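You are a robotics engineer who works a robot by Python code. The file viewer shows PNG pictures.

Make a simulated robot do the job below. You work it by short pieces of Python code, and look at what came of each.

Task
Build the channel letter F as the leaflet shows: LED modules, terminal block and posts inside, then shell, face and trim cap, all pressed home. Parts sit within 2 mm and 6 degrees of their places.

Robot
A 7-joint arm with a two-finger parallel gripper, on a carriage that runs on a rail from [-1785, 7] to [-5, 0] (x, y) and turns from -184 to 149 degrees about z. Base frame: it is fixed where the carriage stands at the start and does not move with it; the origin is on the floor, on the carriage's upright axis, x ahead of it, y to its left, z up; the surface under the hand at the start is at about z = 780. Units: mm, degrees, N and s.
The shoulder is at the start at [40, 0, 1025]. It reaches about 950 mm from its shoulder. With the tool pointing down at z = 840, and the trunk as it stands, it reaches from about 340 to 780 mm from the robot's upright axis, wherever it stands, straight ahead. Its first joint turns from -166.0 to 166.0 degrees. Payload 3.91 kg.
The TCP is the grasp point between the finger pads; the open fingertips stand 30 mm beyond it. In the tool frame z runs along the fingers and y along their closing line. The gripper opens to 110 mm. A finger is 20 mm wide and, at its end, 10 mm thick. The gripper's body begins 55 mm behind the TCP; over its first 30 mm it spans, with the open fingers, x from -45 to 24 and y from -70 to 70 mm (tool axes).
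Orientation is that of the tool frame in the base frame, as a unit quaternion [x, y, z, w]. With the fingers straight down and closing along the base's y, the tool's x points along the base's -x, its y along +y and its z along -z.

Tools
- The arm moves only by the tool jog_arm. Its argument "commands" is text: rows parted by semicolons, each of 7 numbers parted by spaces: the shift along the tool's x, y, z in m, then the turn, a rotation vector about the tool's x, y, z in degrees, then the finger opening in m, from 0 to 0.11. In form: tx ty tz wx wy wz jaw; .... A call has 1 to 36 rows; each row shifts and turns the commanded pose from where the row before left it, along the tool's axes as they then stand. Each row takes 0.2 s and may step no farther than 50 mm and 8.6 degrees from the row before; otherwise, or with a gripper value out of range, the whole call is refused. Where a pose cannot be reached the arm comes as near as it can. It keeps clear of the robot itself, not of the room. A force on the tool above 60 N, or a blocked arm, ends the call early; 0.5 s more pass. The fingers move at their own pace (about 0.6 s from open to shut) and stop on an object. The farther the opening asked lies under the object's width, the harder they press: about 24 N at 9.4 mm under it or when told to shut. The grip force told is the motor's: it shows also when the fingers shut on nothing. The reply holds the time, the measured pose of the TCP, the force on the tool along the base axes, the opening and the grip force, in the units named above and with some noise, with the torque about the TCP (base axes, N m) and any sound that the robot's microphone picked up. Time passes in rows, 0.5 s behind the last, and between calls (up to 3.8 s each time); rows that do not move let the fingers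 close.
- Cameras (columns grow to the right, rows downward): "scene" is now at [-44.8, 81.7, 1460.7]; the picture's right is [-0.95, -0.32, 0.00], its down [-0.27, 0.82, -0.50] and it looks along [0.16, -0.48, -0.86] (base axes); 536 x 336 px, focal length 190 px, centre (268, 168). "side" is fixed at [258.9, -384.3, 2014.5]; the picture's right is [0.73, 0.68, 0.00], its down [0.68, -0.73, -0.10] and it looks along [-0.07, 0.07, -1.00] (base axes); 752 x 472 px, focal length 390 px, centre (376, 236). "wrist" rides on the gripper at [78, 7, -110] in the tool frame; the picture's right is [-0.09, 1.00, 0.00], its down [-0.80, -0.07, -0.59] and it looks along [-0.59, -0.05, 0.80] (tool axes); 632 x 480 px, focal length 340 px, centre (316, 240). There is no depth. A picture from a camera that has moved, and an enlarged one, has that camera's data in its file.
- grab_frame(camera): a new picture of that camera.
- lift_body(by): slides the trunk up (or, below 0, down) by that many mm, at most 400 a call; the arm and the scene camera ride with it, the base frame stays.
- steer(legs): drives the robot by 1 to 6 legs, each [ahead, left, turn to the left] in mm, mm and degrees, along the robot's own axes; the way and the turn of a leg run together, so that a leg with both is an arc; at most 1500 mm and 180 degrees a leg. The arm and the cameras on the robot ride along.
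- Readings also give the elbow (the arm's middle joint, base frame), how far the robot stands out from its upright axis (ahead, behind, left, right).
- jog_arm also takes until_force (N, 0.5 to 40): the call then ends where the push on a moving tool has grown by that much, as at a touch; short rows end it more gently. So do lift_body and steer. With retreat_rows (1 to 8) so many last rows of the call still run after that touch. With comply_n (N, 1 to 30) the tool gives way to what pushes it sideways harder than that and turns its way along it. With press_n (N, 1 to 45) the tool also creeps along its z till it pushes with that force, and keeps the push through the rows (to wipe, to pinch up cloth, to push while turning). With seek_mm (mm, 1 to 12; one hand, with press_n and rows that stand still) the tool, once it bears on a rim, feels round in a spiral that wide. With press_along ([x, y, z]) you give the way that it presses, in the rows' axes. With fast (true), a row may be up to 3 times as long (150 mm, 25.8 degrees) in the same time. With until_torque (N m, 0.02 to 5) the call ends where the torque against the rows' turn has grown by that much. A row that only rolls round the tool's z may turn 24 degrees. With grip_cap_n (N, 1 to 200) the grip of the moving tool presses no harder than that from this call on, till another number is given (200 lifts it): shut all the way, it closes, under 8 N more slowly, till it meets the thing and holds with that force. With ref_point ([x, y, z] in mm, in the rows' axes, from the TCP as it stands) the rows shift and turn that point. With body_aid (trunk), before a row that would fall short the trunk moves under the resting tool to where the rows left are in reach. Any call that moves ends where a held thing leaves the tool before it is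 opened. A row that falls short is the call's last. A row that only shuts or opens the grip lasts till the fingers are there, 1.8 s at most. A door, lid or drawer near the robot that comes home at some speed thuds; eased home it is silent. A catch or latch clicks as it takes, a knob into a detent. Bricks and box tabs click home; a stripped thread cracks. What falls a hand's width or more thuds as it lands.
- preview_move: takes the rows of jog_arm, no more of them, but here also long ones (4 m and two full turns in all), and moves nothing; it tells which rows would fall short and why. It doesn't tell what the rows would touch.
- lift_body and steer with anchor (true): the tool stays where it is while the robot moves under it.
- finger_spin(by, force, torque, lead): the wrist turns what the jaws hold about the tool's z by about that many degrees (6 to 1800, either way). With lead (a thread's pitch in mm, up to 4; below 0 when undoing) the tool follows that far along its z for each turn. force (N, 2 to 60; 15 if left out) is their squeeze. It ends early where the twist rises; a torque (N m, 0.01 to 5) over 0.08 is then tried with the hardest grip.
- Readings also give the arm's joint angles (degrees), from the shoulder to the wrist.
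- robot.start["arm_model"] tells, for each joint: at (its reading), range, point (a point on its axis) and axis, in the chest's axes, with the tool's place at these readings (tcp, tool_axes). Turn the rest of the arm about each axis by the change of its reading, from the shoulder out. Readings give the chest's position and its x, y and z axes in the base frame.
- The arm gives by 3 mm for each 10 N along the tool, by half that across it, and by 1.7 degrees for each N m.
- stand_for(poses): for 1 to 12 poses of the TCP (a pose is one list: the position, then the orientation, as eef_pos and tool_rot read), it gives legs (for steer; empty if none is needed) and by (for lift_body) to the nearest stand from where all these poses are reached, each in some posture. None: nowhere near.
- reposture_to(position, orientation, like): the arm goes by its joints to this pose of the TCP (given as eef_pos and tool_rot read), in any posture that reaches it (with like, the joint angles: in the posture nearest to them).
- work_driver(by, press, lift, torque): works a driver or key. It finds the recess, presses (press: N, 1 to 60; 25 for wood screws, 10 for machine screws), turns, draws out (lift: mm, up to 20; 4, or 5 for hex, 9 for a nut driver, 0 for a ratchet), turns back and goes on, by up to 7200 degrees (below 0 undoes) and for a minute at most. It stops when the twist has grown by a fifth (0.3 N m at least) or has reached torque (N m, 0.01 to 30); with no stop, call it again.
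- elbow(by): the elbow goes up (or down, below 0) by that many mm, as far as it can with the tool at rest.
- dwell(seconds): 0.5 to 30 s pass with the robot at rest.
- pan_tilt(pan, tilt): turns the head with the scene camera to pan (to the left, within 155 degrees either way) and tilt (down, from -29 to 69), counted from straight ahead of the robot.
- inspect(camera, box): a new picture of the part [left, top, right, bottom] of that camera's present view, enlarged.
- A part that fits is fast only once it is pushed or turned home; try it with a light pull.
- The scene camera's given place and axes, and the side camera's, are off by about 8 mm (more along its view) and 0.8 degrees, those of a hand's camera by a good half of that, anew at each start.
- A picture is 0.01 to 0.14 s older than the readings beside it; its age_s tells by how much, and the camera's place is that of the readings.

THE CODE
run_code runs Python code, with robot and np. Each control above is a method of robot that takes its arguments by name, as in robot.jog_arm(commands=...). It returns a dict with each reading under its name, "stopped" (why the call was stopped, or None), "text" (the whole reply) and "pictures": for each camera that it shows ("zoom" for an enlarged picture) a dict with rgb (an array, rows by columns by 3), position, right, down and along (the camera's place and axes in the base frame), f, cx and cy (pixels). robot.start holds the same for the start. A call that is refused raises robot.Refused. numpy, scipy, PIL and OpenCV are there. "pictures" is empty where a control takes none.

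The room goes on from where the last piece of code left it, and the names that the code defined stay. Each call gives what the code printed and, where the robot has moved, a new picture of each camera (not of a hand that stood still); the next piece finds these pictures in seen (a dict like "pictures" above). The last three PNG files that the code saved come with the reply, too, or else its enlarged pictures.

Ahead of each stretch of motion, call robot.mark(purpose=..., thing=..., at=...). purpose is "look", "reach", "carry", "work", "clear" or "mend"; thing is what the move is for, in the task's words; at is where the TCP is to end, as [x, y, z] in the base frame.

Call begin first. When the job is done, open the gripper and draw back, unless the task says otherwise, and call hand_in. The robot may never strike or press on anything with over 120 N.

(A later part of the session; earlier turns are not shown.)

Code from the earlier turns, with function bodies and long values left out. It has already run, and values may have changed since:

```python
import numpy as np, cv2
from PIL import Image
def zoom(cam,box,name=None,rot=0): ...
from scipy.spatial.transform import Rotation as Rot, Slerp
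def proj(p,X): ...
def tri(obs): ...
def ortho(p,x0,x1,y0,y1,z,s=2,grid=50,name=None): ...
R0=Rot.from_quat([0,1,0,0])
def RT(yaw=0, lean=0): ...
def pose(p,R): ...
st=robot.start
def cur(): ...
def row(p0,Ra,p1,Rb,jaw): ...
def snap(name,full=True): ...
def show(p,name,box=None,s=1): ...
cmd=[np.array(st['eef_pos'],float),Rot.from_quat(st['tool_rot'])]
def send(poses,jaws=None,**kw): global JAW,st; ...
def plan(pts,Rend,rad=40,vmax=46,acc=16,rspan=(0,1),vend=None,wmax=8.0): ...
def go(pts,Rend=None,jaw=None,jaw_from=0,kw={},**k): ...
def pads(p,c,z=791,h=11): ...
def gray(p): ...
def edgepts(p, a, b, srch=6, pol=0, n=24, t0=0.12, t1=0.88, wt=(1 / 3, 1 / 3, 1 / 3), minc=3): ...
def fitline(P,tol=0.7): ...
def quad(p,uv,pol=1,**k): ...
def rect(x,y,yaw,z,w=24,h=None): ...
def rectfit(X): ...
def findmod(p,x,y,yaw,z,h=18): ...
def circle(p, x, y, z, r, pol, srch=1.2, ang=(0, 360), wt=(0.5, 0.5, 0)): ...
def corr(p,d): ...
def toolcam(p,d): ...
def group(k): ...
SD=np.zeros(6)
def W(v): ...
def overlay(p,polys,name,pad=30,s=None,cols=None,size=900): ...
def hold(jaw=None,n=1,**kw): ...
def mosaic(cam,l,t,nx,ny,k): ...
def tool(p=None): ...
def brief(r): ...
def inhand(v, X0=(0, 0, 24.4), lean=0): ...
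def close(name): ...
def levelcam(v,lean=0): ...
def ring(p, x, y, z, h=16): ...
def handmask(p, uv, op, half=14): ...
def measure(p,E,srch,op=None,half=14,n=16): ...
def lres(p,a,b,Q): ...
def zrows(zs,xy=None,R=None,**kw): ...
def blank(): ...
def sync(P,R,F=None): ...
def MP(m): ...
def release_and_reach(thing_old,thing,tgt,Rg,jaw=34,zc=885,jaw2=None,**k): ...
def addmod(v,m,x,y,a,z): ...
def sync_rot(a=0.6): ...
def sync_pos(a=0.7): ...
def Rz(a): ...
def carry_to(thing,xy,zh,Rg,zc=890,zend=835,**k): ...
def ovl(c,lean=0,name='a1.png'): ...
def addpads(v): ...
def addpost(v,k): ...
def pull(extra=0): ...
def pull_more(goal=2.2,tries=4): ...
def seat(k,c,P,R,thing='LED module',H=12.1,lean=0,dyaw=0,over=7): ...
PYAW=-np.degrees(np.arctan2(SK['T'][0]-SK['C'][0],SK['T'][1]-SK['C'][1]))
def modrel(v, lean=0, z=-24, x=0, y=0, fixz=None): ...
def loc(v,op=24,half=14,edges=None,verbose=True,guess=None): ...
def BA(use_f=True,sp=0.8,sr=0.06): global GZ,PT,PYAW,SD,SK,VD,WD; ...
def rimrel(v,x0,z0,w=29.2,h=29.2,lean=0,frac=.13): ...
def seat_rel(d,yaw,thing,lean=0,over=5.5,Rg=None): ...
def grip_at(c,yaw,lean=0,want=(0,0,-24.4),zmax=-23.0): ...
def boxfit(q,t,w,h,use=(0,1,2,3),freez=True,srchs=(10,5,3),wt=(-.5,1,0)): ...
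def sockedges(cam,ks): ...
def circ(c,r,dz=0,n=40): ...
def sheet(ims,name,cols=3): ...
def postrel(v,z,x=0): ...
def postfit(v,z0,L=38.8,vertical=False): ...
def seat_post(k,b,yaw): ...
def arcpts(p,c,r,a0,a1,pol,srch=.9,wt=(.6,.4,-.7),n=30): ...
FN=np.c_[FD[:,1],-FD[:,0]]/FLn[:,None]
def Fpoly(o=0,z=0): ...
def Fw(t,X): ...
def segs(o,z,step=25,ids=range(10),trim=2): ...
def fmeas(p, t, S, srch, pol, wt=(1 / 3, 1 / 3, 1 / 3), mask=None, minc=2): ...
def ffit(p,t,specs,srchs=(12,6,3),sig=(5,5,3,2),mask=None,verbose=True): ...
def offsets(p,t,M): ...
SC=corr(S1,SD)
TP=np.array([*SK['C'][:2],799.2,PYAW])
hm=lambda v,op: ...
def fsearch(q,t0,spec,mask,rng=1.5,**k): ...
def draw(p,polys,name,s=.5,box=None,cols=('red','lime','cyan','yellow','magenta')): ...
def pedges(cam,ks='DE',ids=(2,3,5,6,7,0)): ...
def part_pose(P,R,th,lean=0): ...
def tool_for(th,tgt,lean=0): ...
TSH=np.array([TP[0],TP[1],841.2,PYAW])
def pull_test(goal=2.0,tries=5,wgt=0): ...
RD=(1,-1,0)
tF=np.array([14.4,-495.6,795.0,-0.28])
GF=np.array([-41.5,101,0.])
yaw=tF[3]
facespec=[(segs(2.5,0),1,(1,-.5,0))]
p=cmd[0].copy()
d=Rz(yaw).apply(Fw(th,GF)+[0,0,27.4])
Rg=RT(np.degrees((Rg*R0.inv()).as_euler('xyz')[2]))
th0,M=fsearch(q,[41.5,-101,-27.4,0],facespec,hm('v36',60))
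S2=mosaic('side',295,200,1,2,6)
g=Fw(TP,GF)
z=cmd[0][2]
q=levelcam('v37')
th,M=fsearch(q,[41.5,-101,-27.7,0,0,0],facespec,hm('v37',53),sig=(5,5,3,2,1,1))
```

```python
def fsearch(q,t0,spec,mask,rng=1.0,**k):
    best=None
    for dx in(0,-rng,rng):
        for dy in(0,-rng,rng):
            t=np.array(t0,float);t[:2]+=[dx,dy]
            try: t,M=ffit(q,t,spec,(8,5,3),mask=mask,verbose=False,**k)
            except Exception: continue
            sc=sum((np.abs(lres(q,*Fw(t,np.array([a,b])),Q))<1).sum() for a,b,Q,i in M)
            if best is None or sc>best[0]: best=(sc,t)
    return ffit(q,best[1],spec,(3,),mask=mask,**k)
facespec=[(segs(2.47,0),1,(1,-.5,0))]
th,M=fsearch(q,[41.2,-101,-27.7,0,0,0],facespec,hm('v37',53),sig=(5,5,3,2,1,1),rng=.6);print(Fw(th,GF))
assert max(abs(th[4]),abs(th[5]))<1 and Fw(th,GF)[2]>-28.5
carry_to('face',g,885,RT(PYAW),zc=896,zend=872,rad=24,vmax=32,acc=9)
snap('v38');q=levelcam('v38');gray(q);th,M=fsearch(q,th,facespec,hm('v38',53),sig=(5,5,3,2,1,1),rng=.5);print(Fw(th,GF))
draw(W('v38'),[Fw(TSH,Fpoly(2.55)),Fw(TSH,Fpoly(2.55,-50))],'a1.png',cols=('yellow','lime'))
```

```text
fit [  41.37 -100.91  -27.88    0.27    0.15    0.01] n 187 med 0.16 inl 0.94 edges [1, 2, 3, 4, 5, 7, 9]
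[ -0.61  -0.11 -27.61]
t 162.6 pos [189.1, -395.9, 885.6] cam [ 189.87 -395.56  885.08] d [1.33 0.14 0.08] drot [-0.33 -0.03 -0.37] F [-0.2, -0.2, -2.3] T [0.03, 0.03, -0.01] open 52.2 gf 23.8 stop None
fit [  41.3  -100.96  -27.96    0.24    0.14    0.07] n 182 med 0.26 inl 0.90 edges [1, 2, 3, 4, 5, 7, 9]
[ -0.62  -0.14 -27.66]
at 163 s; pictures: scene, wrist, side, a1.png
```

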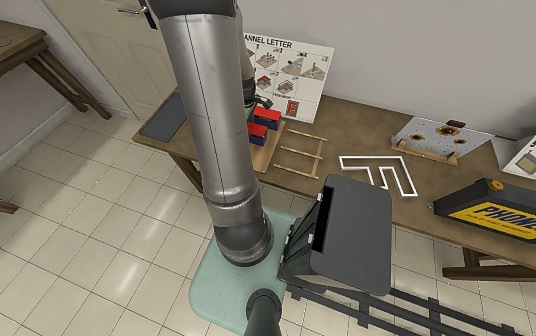

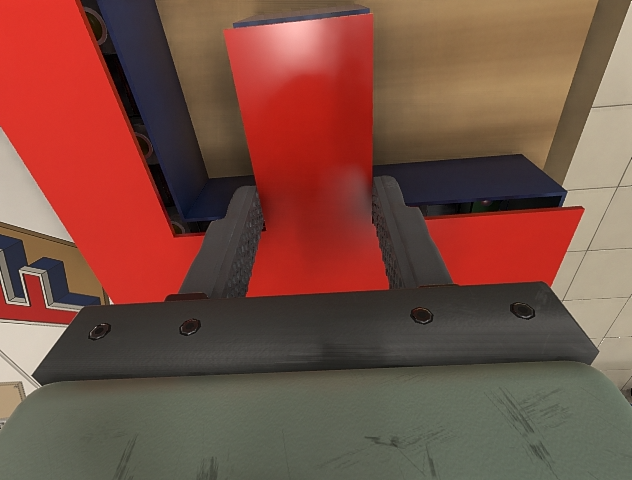

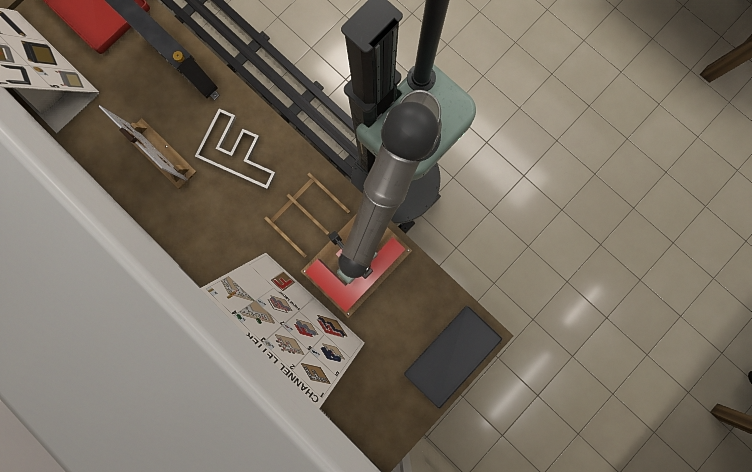

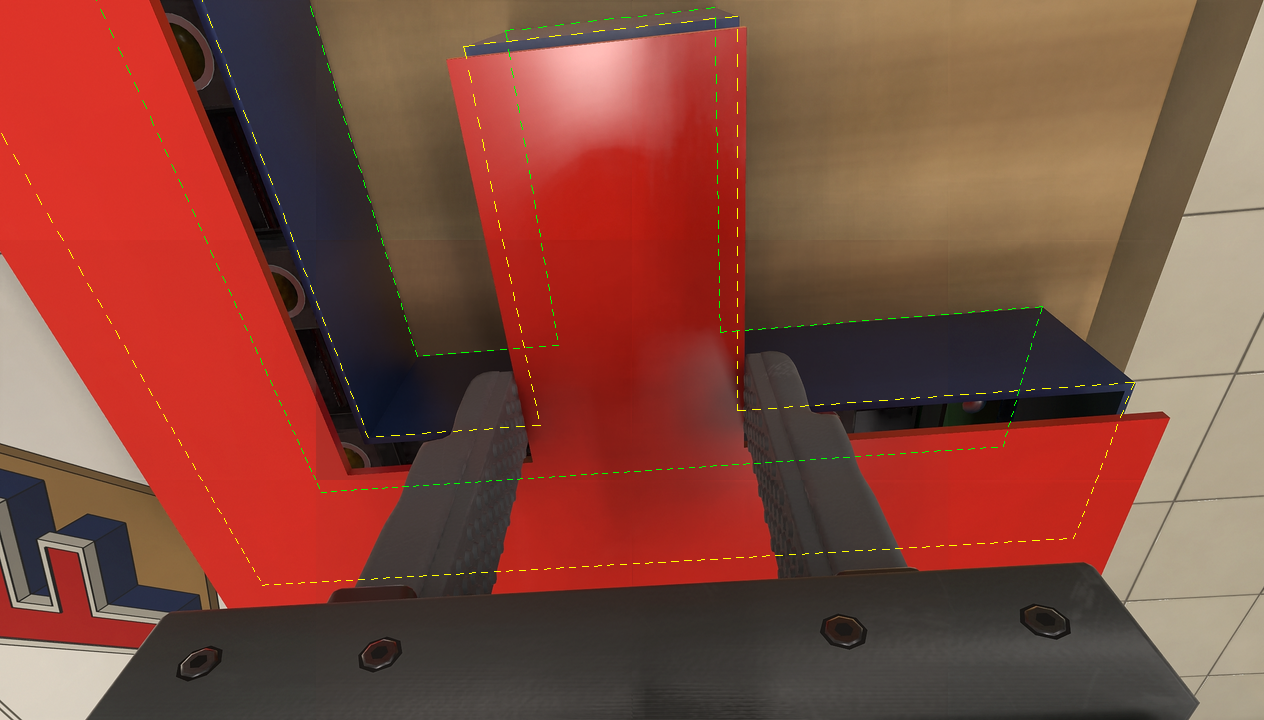

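```python
def shedges(cam,top=True,zv=(-48,-14)):
    E=[]
    for a,b,i in segs(2.55,-50,30,(2,6,7)):
        A,B=Fw(TSH,np.array([a,b]));E.append((A,B,(A+B)/2-np.r_[FN[i],0],-1,'b'))
    if top:
        for a,b,i in segs(.5,0,30,(2,6,7)):
            A,B=Fw(TSH,np.array([a,b]));E.append((A,B,(A+B)/2-np.r_[FN[i],0],-1,'t'))
    A,B=Fw(TSH,np.array([Fpoly(2.55,zv[0])[2],Fpoly(2.55,zv[1])[2]]));E+=[(A,(A+B)/2,A-[0,2,0],-1,'v'),((A+B)/2,B,A-[0,2,0],-1,'v')]
    return E
for v in('v34',): loc(v,op=53,half=0,edges=lambda c:shedges(c,False),guess=[187.28,-395.64,843.06])
P,R=loc('v38',op=53,half=0,edges=lambda c:shedges(c,False),guess=cmd[0])
P,R=loc('v38',op=53,half=0,edges=shedges,guess=cmd[0])
TFA=TSH+[0,0,3,0]
pp=part_pose(P,R,th);print('face',pp,'corner offsets',(Fw(pp,Fpoly(0))-Fw(TFA,Fpoly(0)))[[0,1,4,9]])
tp,Rp=tool_for(th,TFA);print(tp,(Rp*R.inv()).as_rotvec(degrees=True),tp-P)
assert np.abs(tp-P)[:2].max()<2.5
sync(P,R);z=tp[2]
zrows([z+10,z+6.5,z+5],tp[:2],Rp)
snap('v39');P,R=loc('v39',op=53,half=0,edges=shedges,guess=cmd[0])
pp=part_pose(P,R,th);print('face',pp,'corner offsets',(Fw(pp,Fpoly(0))-Fw(TFA,Fpoly(0)))[[0,1,4,9]]);blank()
```

```text
loc [ 187.31 -395.8   843.07] minus cmd [ -1.23  -0.1  -41.93] drot [-0.07  0.08  0.26] edges bbbbbbvv pads 0 med res 0.06 inl 1.00 d [-0.06  0.84 -0.34 -0.03 -0.03  0.04]
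loc [ 189.74 -395.91  884.93] minus cmd [ 1.2  -0.22 -0.07] drot [-0.33 -0.01 -0.33] edges bbbbbbbbbvv pads 0 med res 0.05 inl 1.00 d [-0.4  -0.14  0.07  0.01  0.02 -0.03]
loc [ 189.76 -395.9   884.91] minus cmd [ 1.22 -0.2  -0.09] drot [-0.34 -0.01 -0.33] edges bbbbbbbbbttttttvv pads 0 med res 0.06 inl 1.00 d [-0.38 -0.12  0.1   0.02  0.02 -0.04]
face [ 229.94 -497.48  857.56   -0.4    -0.2     0.06] corner offsets [[ 0.41 -0.6  13.42]
 [ 0.8  -0.6  12.55]
 [ 0.65 -0.39 13.04]
 [ 0.41 -0.34 13.59]]
[ 189.12 -395.5   871.86] [ 0.2  -0.06  0.09] [ -0.64   0.4  -13.05]
t 163.4 pos [189.0, -395.3, 878.5] cam [ 189.29 -395.81  877.43] d [ 0.17 -0.31  0.57] drot [-0.25  0.08 -0.08] F [1.0, -0.1, -0.7] T [0.03, 0.03, 0.03] open 52.2 gf 24.1 stop None
loc [ 189.21 -394.74  877.39] minus cmd [0.09 0.76 0.53] drot [-0.25  0.07 -0.09] edges bbbbbbbbtttttvv pads 0 med res 0.06 inl 1.00 d [ 1.07 -0.2  -0.09 -0.01 -0.    0.01]
face [ 229.39 -496.35  850.13   -0.4    -0.25    0.07] corner offsets [[-0.13  0.54  6.01]
 [ 0.24  0.53  4.9 ]
 [ 0.09  0.74  5.5 ]
 [-0.13  0.79  6.2 ]]
at 163 s; pictures: scene, wrist, side, a1.png
```

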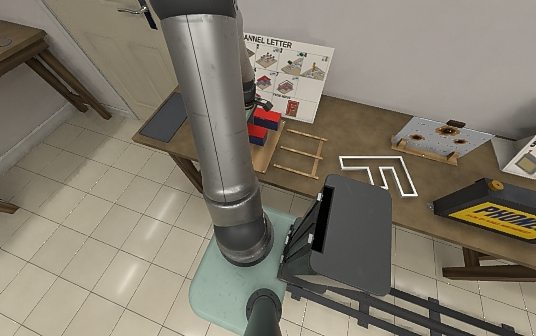

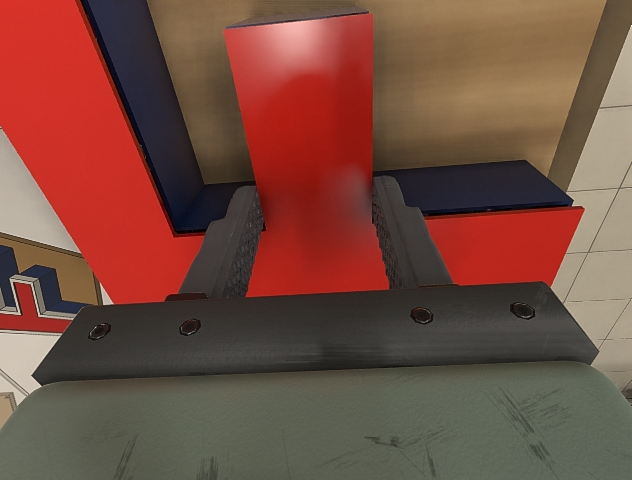

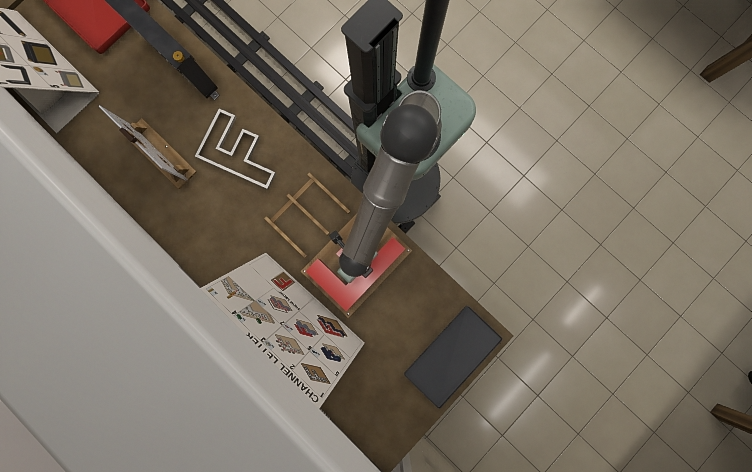

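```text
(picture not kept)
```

```python
sync(P,R);robot.mark(purpose='work',thing='face',at=[float(a) for a in tp])
Rh=Rot.from_rotvec(.6*(Rp*R.inv()).as_rotvec())*R
zrows([z+4.2,z+2.5,z+.7,z-1.5,z-4,z-4,z-4],tp[:2]+[0,.1],Rh,until_force=20)
snap('v40');q=levelcam('v40');gray(q);th,M=fsearch(q,th,facespec,hm('v40',53),sig=(5,5,3,2,1,1),rng=.5);print(Fw(th,GF))
P,R=loc('v40',op=53,half=0,edges=lambda c:shedges(c,False),guess=tp)
pp=part_pose(P,R,th);print('face',pp,'corner offsets',(Fw(pp,Fpoly(0))-Fw(TFA,Fpoly(0)))[[0,1,4,9]])
draw(W('v40'),[Fw(TFA,Fpoly(2.5)),Fw(TSH,Fpoly(2.55,-50))],'a1.png',cols=('yellow','lime'))
```

```text
t 165.0 pos [188.9, -396.6, 871.5] cam [ 188.2  -395.07  870.85] d [-0.92  0.34  2.99] drot [ 0.36 -0.08  0.3 ] F [-0.5, 1.4, 8.9] T [0.3, -0.08, 0.04] open 52.2 gf 24.1 stop None
    ['mean force: [-0.12, 1.91, 8.6]']
fit [  40.99 -101.09  -27.95    0.08    0.03    0.38] n 180 med 0.25 inl 0.89 edges [1, 2, 3, 4, 5, 7, 9]
[ -0.65  -0.14 -27.62]
loc [ 189.08 -396.27  871.78] minus cmd [-0.04 -0.87  3.92] drot [ 0.35 -0.12  0.25] edges bbbbbbbbvv pads 0 med res 0.08 inl 1.00 d [-1.04  1.26 -0.16 -0.03 -0.04  0.03]
face [ 229.55 -497.54  843.75   -0.26    0.14    0.22] corner offsets [[ 0.08 -0.6  -0.6 ]
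 [-0.15 -0.6  -0.  ]
 [-0.06 -0.73  0.29]
 [ 0.08 -0.75  0.05]]
at 165 s; pictures: scene, wrist, side, a1.png
```

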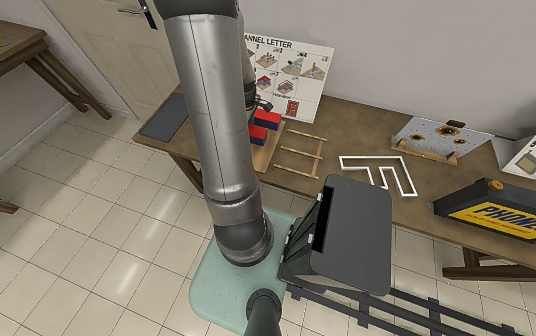

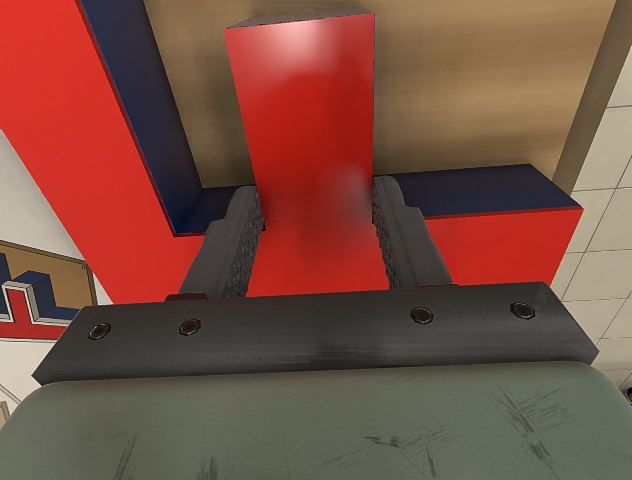

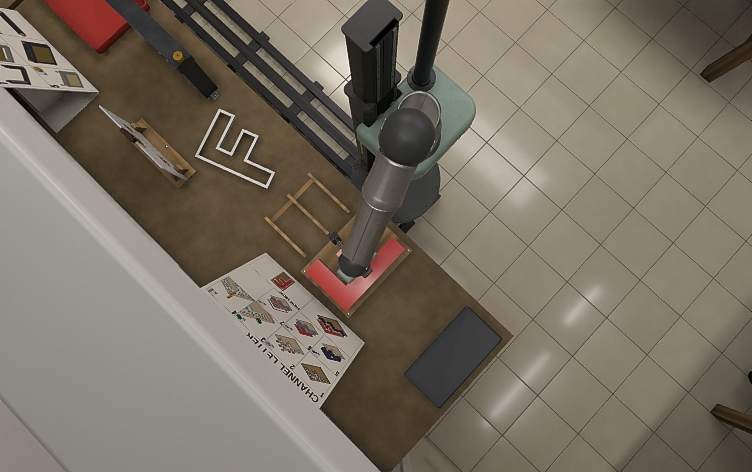

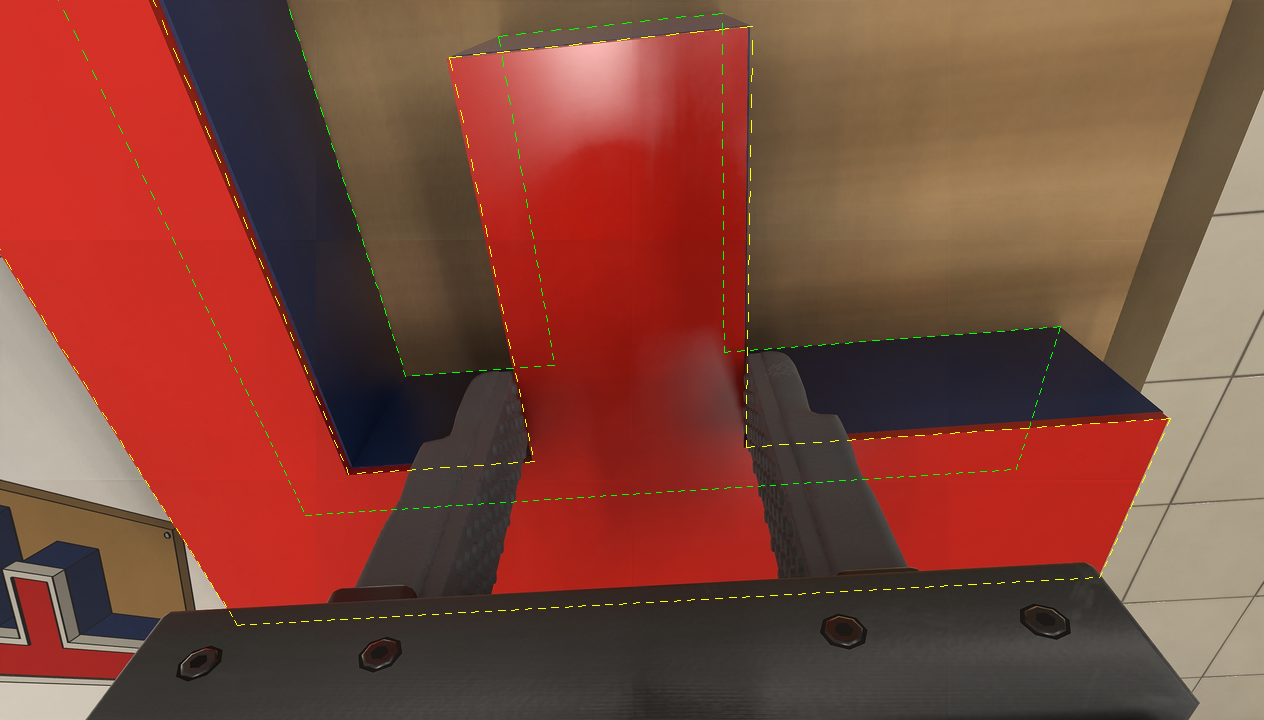

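```python
xy=cmd[0][:2]+[0,.75]
zrows([z-2,z-2,z-4.5,z-7,z-7,z-7],xy,until_force=25)
snap('v41');q=levelcam('v41');gray(q);th,M=fsearch(q,th,facespec,hm('v41',53),sig=(5,5,3,2,1,1),rng=.5);print(Fw(th,GF))
P,R=loc('v41',op=53,half=0,edges=lambda c:shedges(c,False),guess=tp)
pp=part_pose(P,R,th);print('face',pp,'corner offsets',(Fw(pp,Fpoly(0))-Fw(TFA,Fpoly(0)))[[0,1,4,9]])
sheet([Image.fromarray(zoom('wrist',b)['rgb']) for b in([530,180,609,240],[140,190,219,250])],'a1.png',2)
```

```text
t 166.4 pos [188.9, -396.6, 871.4] cam [ 188.16 -395.09  870.7 ] d [-0.96 -0.44  5.84] drot [ 0.33 -0.11  0.32] F [-1.3, 2.5, 18.8] T [0.12, 0.01, 0.01] open 52.2 gf 23.5 stop None
    ['mean force: [-0.09, 2.76, 18.0]']
fit [  40.94 -101.09  -27.93    0.06    0.07    0.39] n 182 med 0.25 inl 0.87 edges [1, 2, 3, 4, 5, 7, 9]
[ -0.65  -0.13 -27.53]
loc [ 189.07 -396.26  871.7 ] minus cmd [-0.05 -1.61  6.83] drot [ 0.32 -0.15  0.28] edges bbbbbbbbvv pads 0 med res 0.07 inl 1.00 d [-1.01  1.32 -0.2  -0.03 -0.04  0.03]
face [ 229.56 -497.54  843.77   -0.25    0.14    0.21] corner offsets [[ 0.1  -0.59 -0.58]
 [-0.16 -0.59  0.03]
 [-0.06 -0.73  0.28]
 [ 0.1  -0.76  0.02]]
at 166 s; pictures: scene, wrist, side, a1.png
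```

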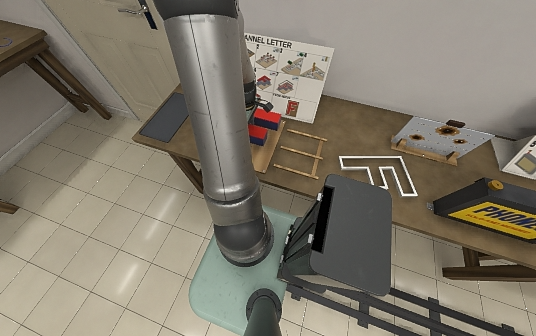

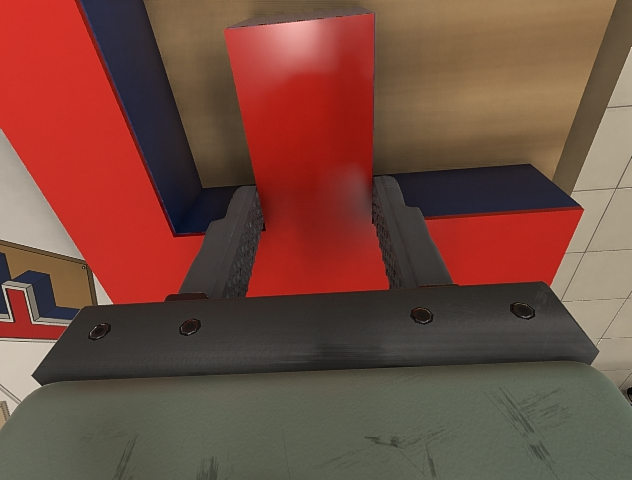

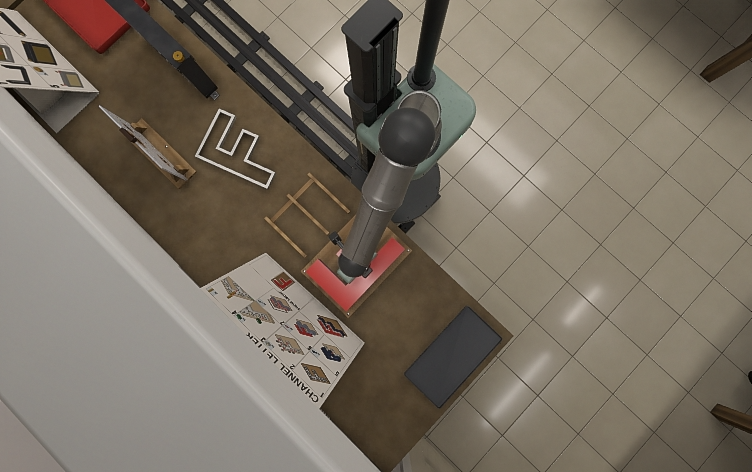

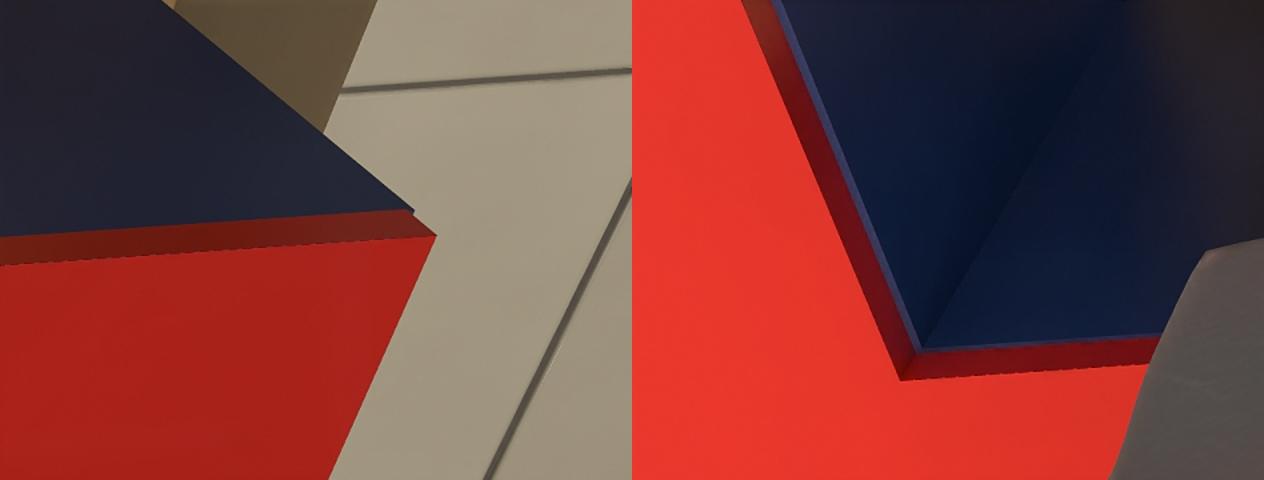

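```python
zrows([z-3,z-.6,z-.6,z-.6])
def facecheck(v,op=53,fit=True):
    global th,P,R
    snap(v);q=levelcam(v);gray(q);th,M=fsearch(q,th,facespec,hm(v,op),sig=(5,5,3,2,1,1),rng=.5)
    P,R=loc(v,op=op,half=0,edges=lambda c:shedges(c,False),guess=tp)
    pp=part_pose(P,R,th);print('face',pp,'corner offsets',(Fw(pp,Fpoly(0))-Fw(TFA,Fpoly(0)))[[0,1,4,9]])
facecheck('v42');blank()
```

```text
t 167.3 pos [189.4, -395.0, 872.6] cam [ 188.24 -396.15  872.19] d [-0.88 -1.5   0.92] drot [ 0.36 -0.11  0.24] F [0.4, 0.2, -1.0] T [-0.05, 0.0, -0.01] open 52.2 gf 24.1 stop None
    ['mean force: [-0.19, -0.07, 0.05]']
fit [  40.93 -101.13  -27.93    0.05    0.07    0.38] n 183 med 0.30 inl 0.88 edges [1, 2, 3, 4, 5, 7, 9]
loc [ 188.73 -395.4   871.74] minus cmd [-0.39 -0.75  0.48] drot [ 0.33 -0.14  0.24] edges bbbbbbbbvv pads 0 med res 0.08 inl 1.00 d [ 0.85  0.01  0.6  -0.03 -0.02 -0.02]
face [ 229.14 -496.73  843.78   -0.29    0.16    0.2 ] corner offsets [[-0.34  0.2  -0.57]
 [-0.42  0.2   0.13]
 [-0.39  0.16  0.33]
 [-0.34  0.15  0.02]]
at 167 s; pictures: scene, wrist, side, a1.png
```

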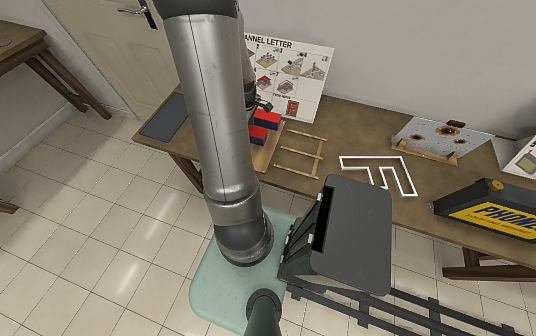

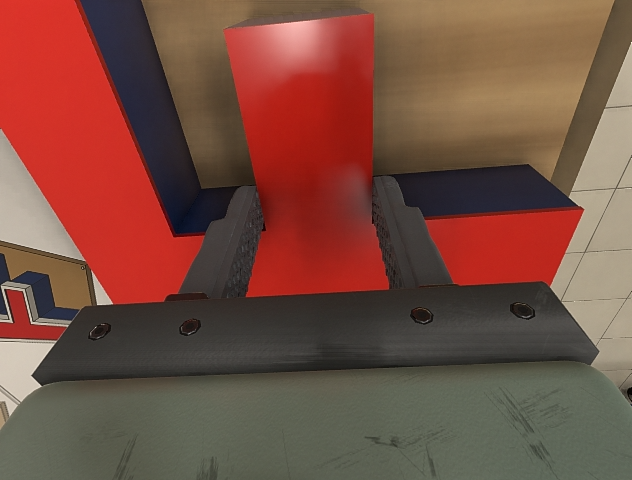

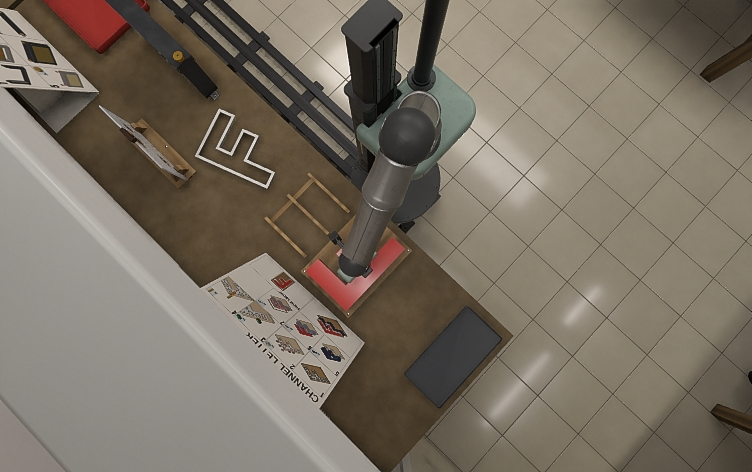

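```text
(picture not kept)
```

```python
zrows([z-3.5,z-6.5,z-6.5,z-6.5],cmd[0][:2]+[.2,0])
facecheck('v43')
WH=(.2,.3,.5)
trimspec=[(segs(5,0),1,WH),(segs(-3,0),-1,WH)]
c0=np.array([-442.8,-509.8,792])-Rz(-71).apply([29,-29,0])
for zz in(790,792,794):
    tT,M=ffit(SC,[c0[0]+(zz-792)*.55,c0[1],zz,-71],trimspec,(4,3,2),sig=(5,5,.01,2))
tT,M=ffit(SC,[c0[0],c0[1],792,-71],trimspec,(4,3,2),sig=(5,5,.01,2));offsets(SC,tT,M)
M=fmeas(SC,tT,segs(5,-13,25,(1,3,7)),4,1,wt=(-1,0,1),minc=.5);offsets(SC,tT,M)
GT=np.array([-44,101,0.]);g=Fw(tT,GT);print(g)
ps=plan([[cmd[0][0],cmd[0][1],900],[g[0],g[1],880],[g[0],g[1],830]],RT(tT[3]),rad=25,rspan=(.1,.85),acc=14)
rows=[];p_,R_=cmd
for a,b in ps: rows.append(row(p_,R_,a,b,74));p_,R_=a,b
print(len(rows),robot.preview_move(commands=';'.join(rows))['text'],st['joint angles']);blank()
```

```text
t 168.2 pos [189.3, -395.0, 872.5] cam [ 188.24 -396.13  872.09] d [-1.08 -1.48  6.73] drot [ 0.32 -0.11  0.24] F [-1.1, 3.1, 15.6] T [0.17, -0.04, 0.06] open 52.2 gf 23.6 stop None
    ['mean force: [-0.33, 1.87, 16.15]']
fit [  40.92 -101.12  -27.95    0.04    0.1     0.38] n 183 med 0.30 inl 0.89 edges [1, 2, 3, 4, 5, 7, 9]
loc [ 188.71 -395.39  871.69] minus cmd [-0.61 -0.74  6.33] drot [ 0.29 -0.14  0.24] edges bbbbbbbbvv pads 0 med res 0.08 inl 1.00 d [ 0.83  0.01  0.55 -0.03 -0.02 -0.02]
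face [ 229.1  -496.74  843.79   -0.3     0.15    0.2 ] corner offsets [[-0.38  0.19 -0.55]
 [-0.43  0.19  0.09]
 [-0.41  0.16  0.3 ]
 [-0.38  0.15  0.02]]
fit [-425.55 -472.91  790.    -70.9 ] n 790 med 0.41 inl 1.00 edges [0, 1, 2, 3, 4, 5, 6, 7, 8, 9]
fit [-424.53 -472.82  792.    -70.9 ] n 790 med 0.43 inl 1.00 edges [0, 1, 2, 3, 4, 5, 6, 7, 8, 9]
fit [-423.52 -472.72  794.    -70.91] n 790 med 0.44 inl 1.00 edges [0, 1, 2, 3, 4, 5, 6, 7, 8, 9]
fit [-424.53 -472.82  792.    -70.9 ] n 790 med 0.43 inl 1.00 edges [0, 1, 2, 3, 4, 5, 6, 7, 8, 9]
{(-3.0, 0.0, 0): -0.19, (-3.0, 0.0, 1): -0.22, (-3.0, 0.0, 2): -0.18, (-3.0, 0.0, 3): -0.24, (-3.0, 0.0, 4): -0.18, (-3.0, 0.0, 5): -0.34, (-3.0, 0.0, 6): -0.19, (-3.0, 0.0, 7): -0.23, (-3.0, 0.0, 8): -0.21, (-3.0, 0.0, 9): -0.35, (5.0, 0.0, 0): 0.52, (5.0, 0.0, 1): 0.39, (5.0, 0.0, 2): 0.53, (5.0, 0.0, 3): 0.37, (5.0, 0.0, 4): 0.55, (5.0, 0.0, 5): 0.51, (5.0, 0.0, 6): 0.49, (5.0, 0.0, 7): 0.34, (5.0, 0.0, 8): 0.54, (5.0, 0.0, 9): 0.53}
{(5.0, -13.0, 1): 1.08, (5.0, -13.0, 3): 1.06, (5.0, -13.0, 7): 1.07}
[-343.48 -398.2   792.  ]
17 every row is in reach [61.5, 24.6, -9.3, 121.9, 7.2, 33.9, -75.6]
at 168 s; pictures: scene, wrist, side, a1.png
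```

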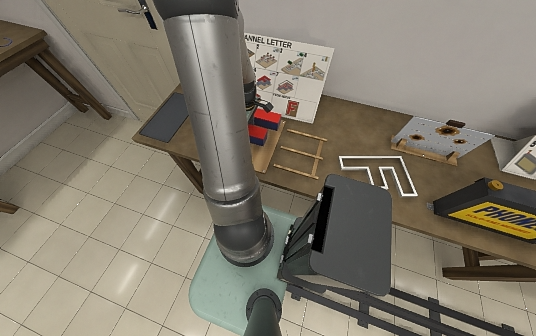

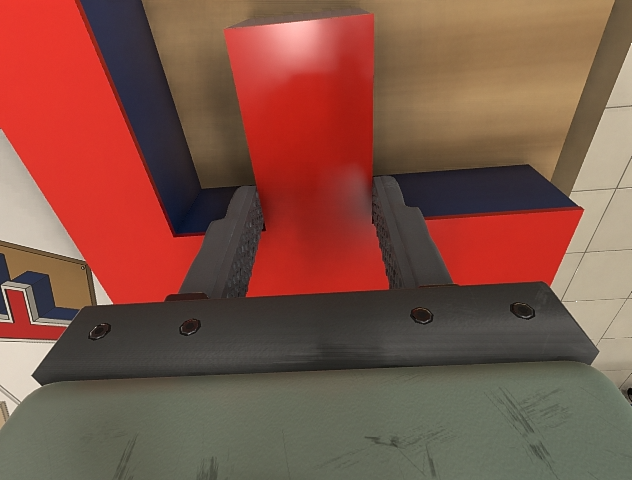

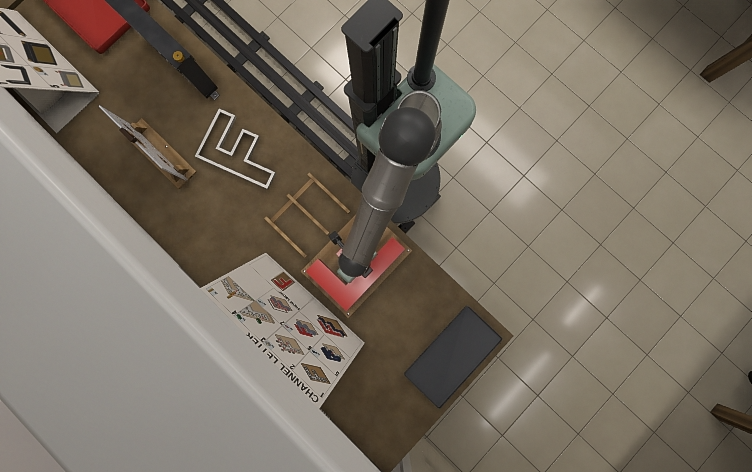

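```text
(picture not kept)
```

```python
robot.mark(purpose='clear',thing='face',at=[189,-395,900])
xy=cmd[0][:2]-[0.1,.2];Rg=cmd[1]
send([(np.r_[xy,z-1.8],Rg),(np.r_[xy,z-1.8],Rg),(np.r_[xy,z-1.8],Rg)],[0,0,72])
facecheck('v44',72)
sync(P,R)
tT=np.array([-424,-472.8,793,-70.9]);g=Fw(tT,GT);yaw=tT[3]
robot.mark(purpose='reach',thing='trim cap',at=[float(g[0]),float(g[1]),813])
go([[cmd[0][0],cmd[0][1],902],[g[0],g[1],880],[g[0],g[1],833]],RT(yaw),rad=25,rspan=(.1,.85),acc=14)
snap('v45');q=levelcam('v45');gray(q)
trimspec=[(segs(5.2,0),1,WH),(segs(-3,0),-1,WH)]
th,M=fsearch(q,[44,-101,-40,0],trimspec,hm('v45',72),rng=1.5);offsets(q,th,M);print(Fw(th,GT))
draw(q,[Fw(th,Fpoly(5.2)),Fw(th,Fpoly(5.2,-14))],'a1.png')
S3=mosaic('side',280,200,1,1,4)
tf,M=ffit(corr(S3,SD),TFA,facespec,(4,3,2),sig=(5,5,.01,2));print(TFA)
```

```text
t 169.1 pos [188.8, -396.3, 870.0] cam [ 188.58 -396.7   869.08] d [-0.64 -1.85 -0.98] drot [ 0.35 -0.18  0.29] F [0.1, 0.1, -0.6] T [0.01, 0.0, 0.01] open 72.2 gf 0.1 stop None
    ['mean force: [-0.1, 1.33, 2.02]']
fit [  40.65 -100.26  -25.8     0.05    0.07    0.37] n 191 med 0.38 inl 0.85 edges [1, 2, 3, 4, 5, 7, 9]
loc [ 188.92 -396.37  869.55] minus cmd [-0.3  -1.52 -0.51] drot [ 0.34 -0.2   0.27] edges bbbbbbbvv pads 0 med res 0.06 inl 1.00 d [ 0.4   0.48 -0.2  -0.02 -0.02  0.02]
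face [ 229.12 -496.8   843.74   -0.27    0.17    0.14] corner offsets [[-0.35  0.14 -0.58]
 [-0.54  0.14  0.15]
 [-0.46  0.03  0.18]
 [-0.35  0.01 -0.19]]
t 172.9 pos [-343.1, -396.8, 835.1] cam [-342.49 -400.11  833.13] d [ 0.46 -1.94  0.13] drot [-0.14 -0.13  0.12] F [0.1, 0.3, -0.6] T [0.03, -0.01, -0.02] open 72.2 gf 0.2 stop None
fit [  45.34 -101.26  -40.8    -0.07] n 479 med 0.57 inl 0.79 edges [0, 1, 2, 3, 4, 5, 6, 7, 9]
{(-3.0, 0.0, 0): -0.09, (-3.0, 0.0, 1): -0.13, (-3.0, 0.0, 2): -0.09, (-3.0, 0.0, 3): -0.0, (-3.0, 0.0, 4): -0.08, (-3.0, 0.0, 5): -0.11, (-3.0, 0.0, 6): -0.11, (-3.0, 0.0, 7): -0.02, (-3.0, 0.0, 9): -0.04, (5.2, 0.0, 1): 0.03, (5.2, 0.0, 2): 0.07, (5.2, 0.0, 3): 0.22, (5.2, 0.0, 4): 0.01, (5.2, 0.0, 5): 0.07, (5.2, 0.0, 7): 0.16, (5.2, 0.0, 9): 0.14}
[  1.45  -0.21 -40.8 ]
fit [ 229.31 -496.39  844.2    -0.19] n 400 med 0.10 inl 1.00 edges [0, 1, 2, 3, 4, 5, 6, 7, 8, 9]
[ 229.49 -496.92  844.2    -0.31]
at 173 s; pictures: scene, wrist, side, a1.png
```

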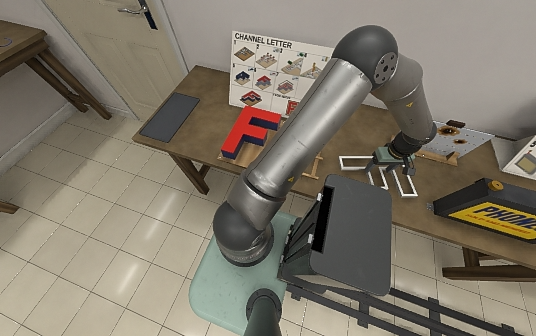

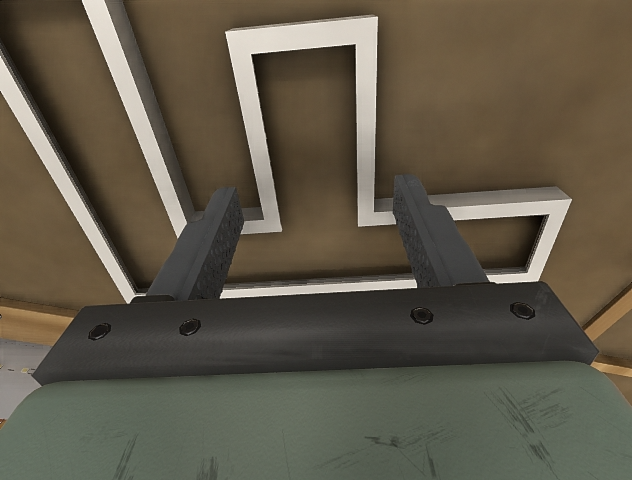

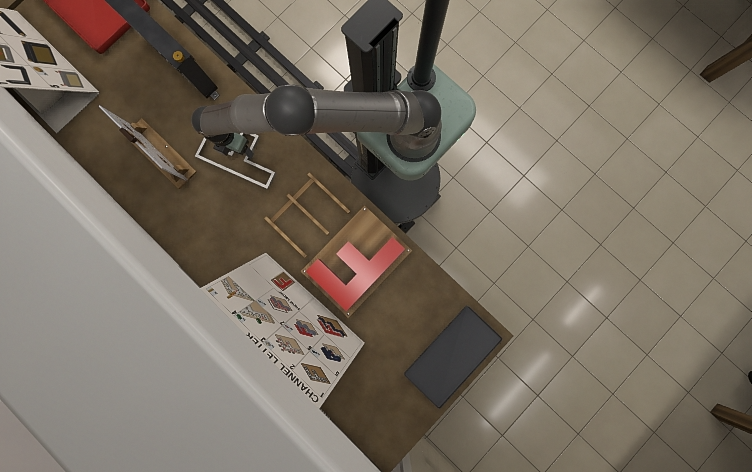

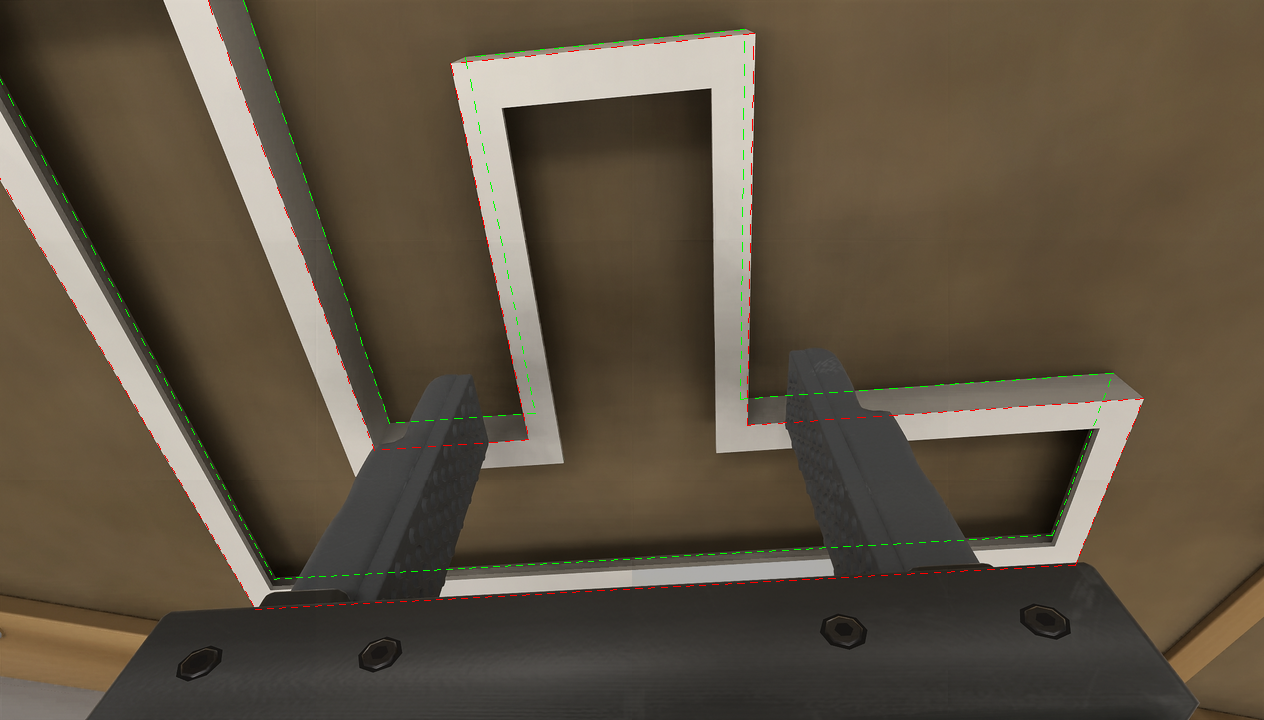

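```python
trimspec=[(segs(5.27,0),1,WH),(segs(-3.07,0),-1,WH)]
sync_rot(1);sync_pos();p=cmd[0].copy();d=Rz(yaw).apply(Fw(th,GT)+[0,0,19.3]);Rg=Rz(th[3])*cmd[1];Rg=RT(np.degrees((Rg*R0.inv()).as_euler('xyz')[2]))
send([(p+d*[.8,.8,.25],Rg),(p+d*[1,1,.65],Rg),(p+d*[1,1,.92],Rg),(p+d,Rg)],[72,67,67,67])
assert np.abs(st['contact_force']).max()<4
hold(0);assert 54<st['opening']<60
snap('v46');q=levelcam('v46');gray(q);th,M=fsearch(q,[44,-101,-19.3,0,0,0],trimspec,hm('v46',58),sig=(5,5,3,2,1,1));print(Fw(th,GT))
g=Fw(TP,GT)
carry_to('trim cap',g,886,RT(PYAW),zc=897,zend=865.5,rad=35,vmax=40,acc=10,rspan=(.12,.82))
snap('v47');q=levelcam('v47');gray(q);th,M=fsearch(q,th,trimspec,hm('v47',58),sig=(5,5,3,2,1,1),rng=.5);print(Fw(th,GT))
P,R=loc('v47',op=58,half=0,edges=lambda c:shedges(c,False),guess=cmd[0])
TTR=TFA+[0,0,2,0]
pp=part_pose(P,R,th);print('trim',pp,'corner offsets',(Fw(pp,Fpoly(0))-Fw(TTR,Fpoly(0)))[[0,1,4,9]])
draw(W('v47'),[Fw(TFA,Fpoly(2.5)),Fw(TSH,Fpoly(2.55,-50))],'a1.png',cols=('yellow','lime'))
```

```text
t 173.9 pos [-343.9, -399.7, 814.2] cam [-342.52 -398.55  813.06] d [0.05 1.26 0.78] drot [ 0.51 -0.11  0.08] F [0.1, -1.1, -0.3] T [-0.02, 0.0, 0.0] open 67.2 gf 0.1 stop None
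t 174.9 pos [-343.8, -399.7, 814.2] cam [-342.53 -398.48  812.98] d [0.04 1.33 0.7 ] drot [ 0.5  -0.1   0.09] F [0.6, 0.4, -1.4] T [-0.07, 0.03, 0.0] open 58.0 gf 24.2 stop None
    ['mean force: [-0.03, 0.17, 0.27]']
fit [  43.85 -101.08  -19.78   -0.11   -0.04   -0.42] n 358 med 0.23 inl 0.99 edges [1, 2, 3, 4, 5, 7, 9]
[  0.04   0.   -20.18]
t 179.2 pos [185.8, -396.6, 885.8] cam [ 186.2  -397.46  884.57] d [ 0.16 -1.77 -1.43] drot [ 0.25 -0.08 -0.09] F [-0.2, 0.1, -1.0] T [0.01, 0.02, 0.04] open 58.0 gf 23.9 stop None
fit [  43.82 -101.07  -19.78   -0.11   -0.04   -0.42] n 355 med 0.18 inl 0.95 edges [1, 2, 3, 4, 5, 7, 9]
[  0.02   0.01 -20.18]
loc [ 186.39 -396.72  885.33] minus cmd [ 0.36 -1.03 -0.67] drot [ 0.29 -0.08 -0.17] edges bbbbbbbvv pads 0 med res 0.06 inl 1.00 d [ 0.8   0.55 -0.54 -0.   -0.02  0.09]
trim [ 229.39 -498.05  865.11   -0.59    0.24   -0.5 ] corner offsets [[-0.22 -1.25 19.01]
 [ 1.01 -1.26 20.08]
 [ 0.53 -0.59 18.48]
 [-0.2  -0.43 17.58]]
at 179 s; pictures: scene, wrist, side, a1.png
```

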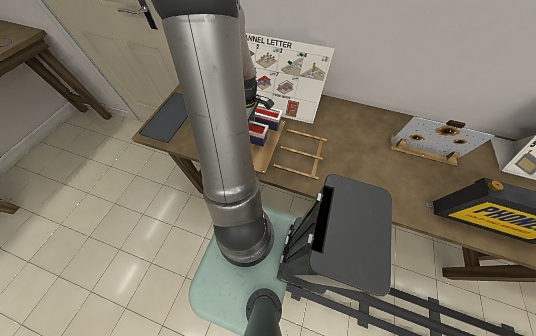

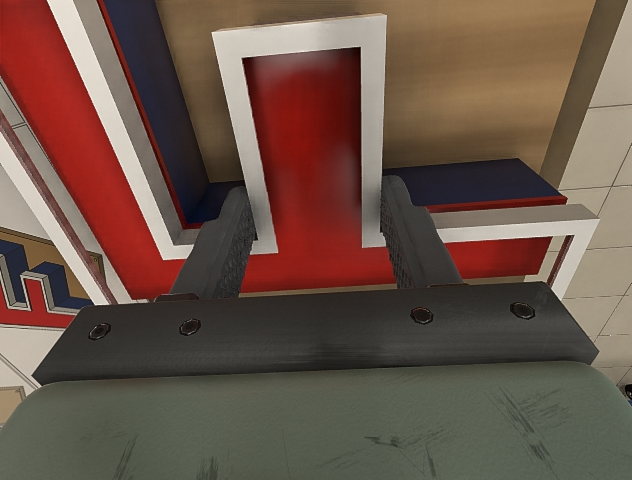

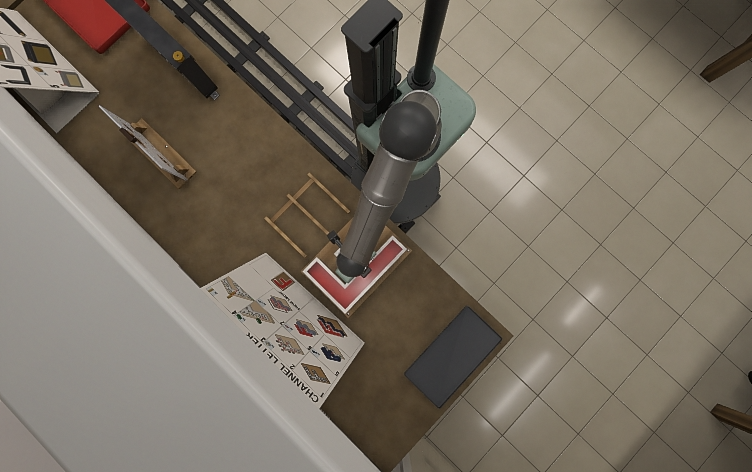

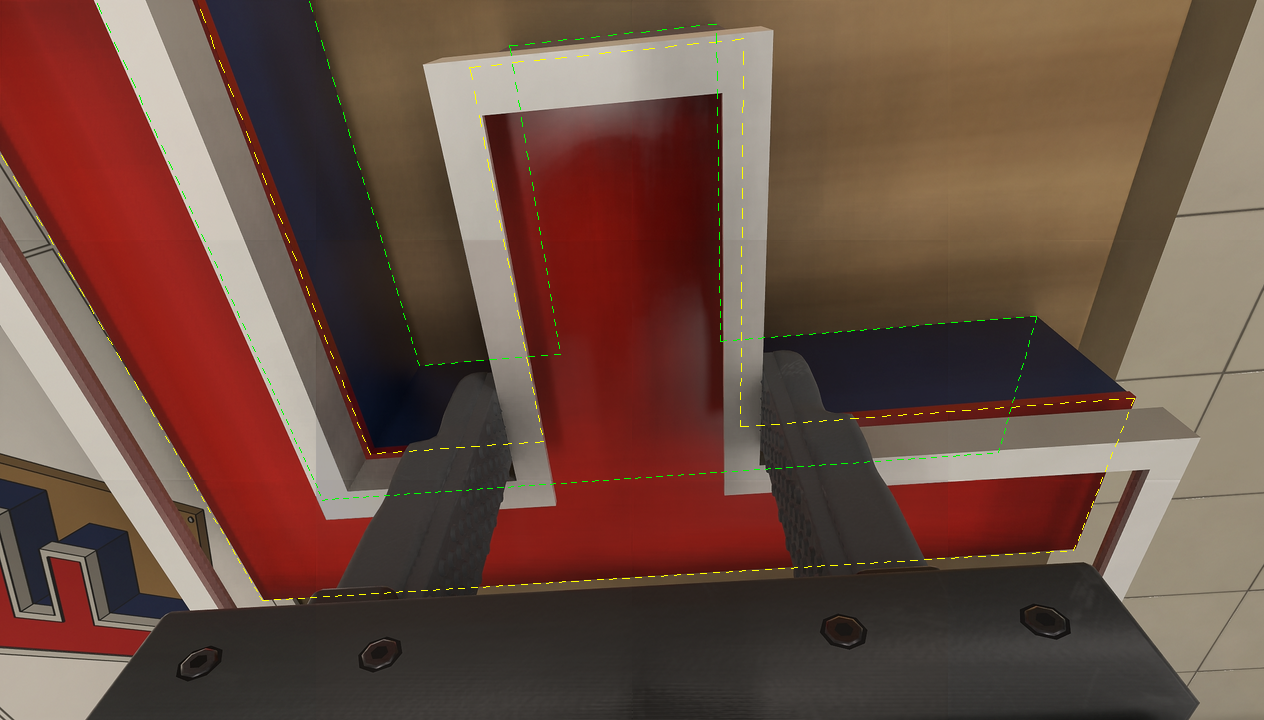

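```python
TT=TTR+[-.15,0,0,0]
tp,Rp=tool_for(th,TT);print(tp,(Rp*R.inv()).as_rotvec(degrees=True),tp-P)
sync(P,R);z=tp[2]
zrows([z+16.5,z+14.3],tp[:2],Rp)
def trimcheck(v,op=58):
    global th,P,R,pp
    snap(v);q=levelcam(v);gray(q);th,M=fsearch(q,th,trimspec,hm(v,op),sig=(5,5,3,2,1,1),rng=.5)
    P,R=loc(v,op=op,half=0,edges=lambda c:shedges(c,False,(-48,-20)),guess=[*tp[:2],max(tp[2],cmd[0][2])])
    pp=part_pose(P,R,th);print('trim',pp,'corner offsets',(Fw(pp,Fpoly(0))-Fw(TTR,Fpoly(0)))[[0,1,4,9]])
trimcheck('v48');blank()
```

```text
[ 186.02 -395.72  866.38] [-0.24  0.5   0.28] [ -0.38   1.   -18.95]
t 179.9 pos [183.7, -395.6, 881.4] cam [ 185.61 -394.44  881.06] d [-0.4   1.28  0.38] drot [-0.02  0.2   0.29] F [0.7, 0.2, 0.3] T [0.02, 0.02, 0.0] open 58.0 gf 23.4 stop None
fit [  43.82 -101.08  -19.78   -0.11   -0.04   -0.42] n 356 med 0.18 inl 0.96 edges [1, 2, 3, 4, 5, 7, 9]
loc [ 185.   -394.7   880.66] minus cmd [-1.02  1.01 -0.02] drot [-0.01  0.21  0.26] edges bbbbvv pads 0 med res 0.05 inl 1.00 d [-0.3  -0.7  -0.03  0.   -0.01  0.03]
trim [ 228.71 -495.72  860.35   -0.05   -0.01    0.21] corner offsets [[-0.67  1.31 14.06]
 [-1.82  1.32 14.01]
 [-1.36  0.7  14.52]
 [-0.67  0.56 14.66]]
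at 180 s; pictures: scene, wrist, side, a1.png
```

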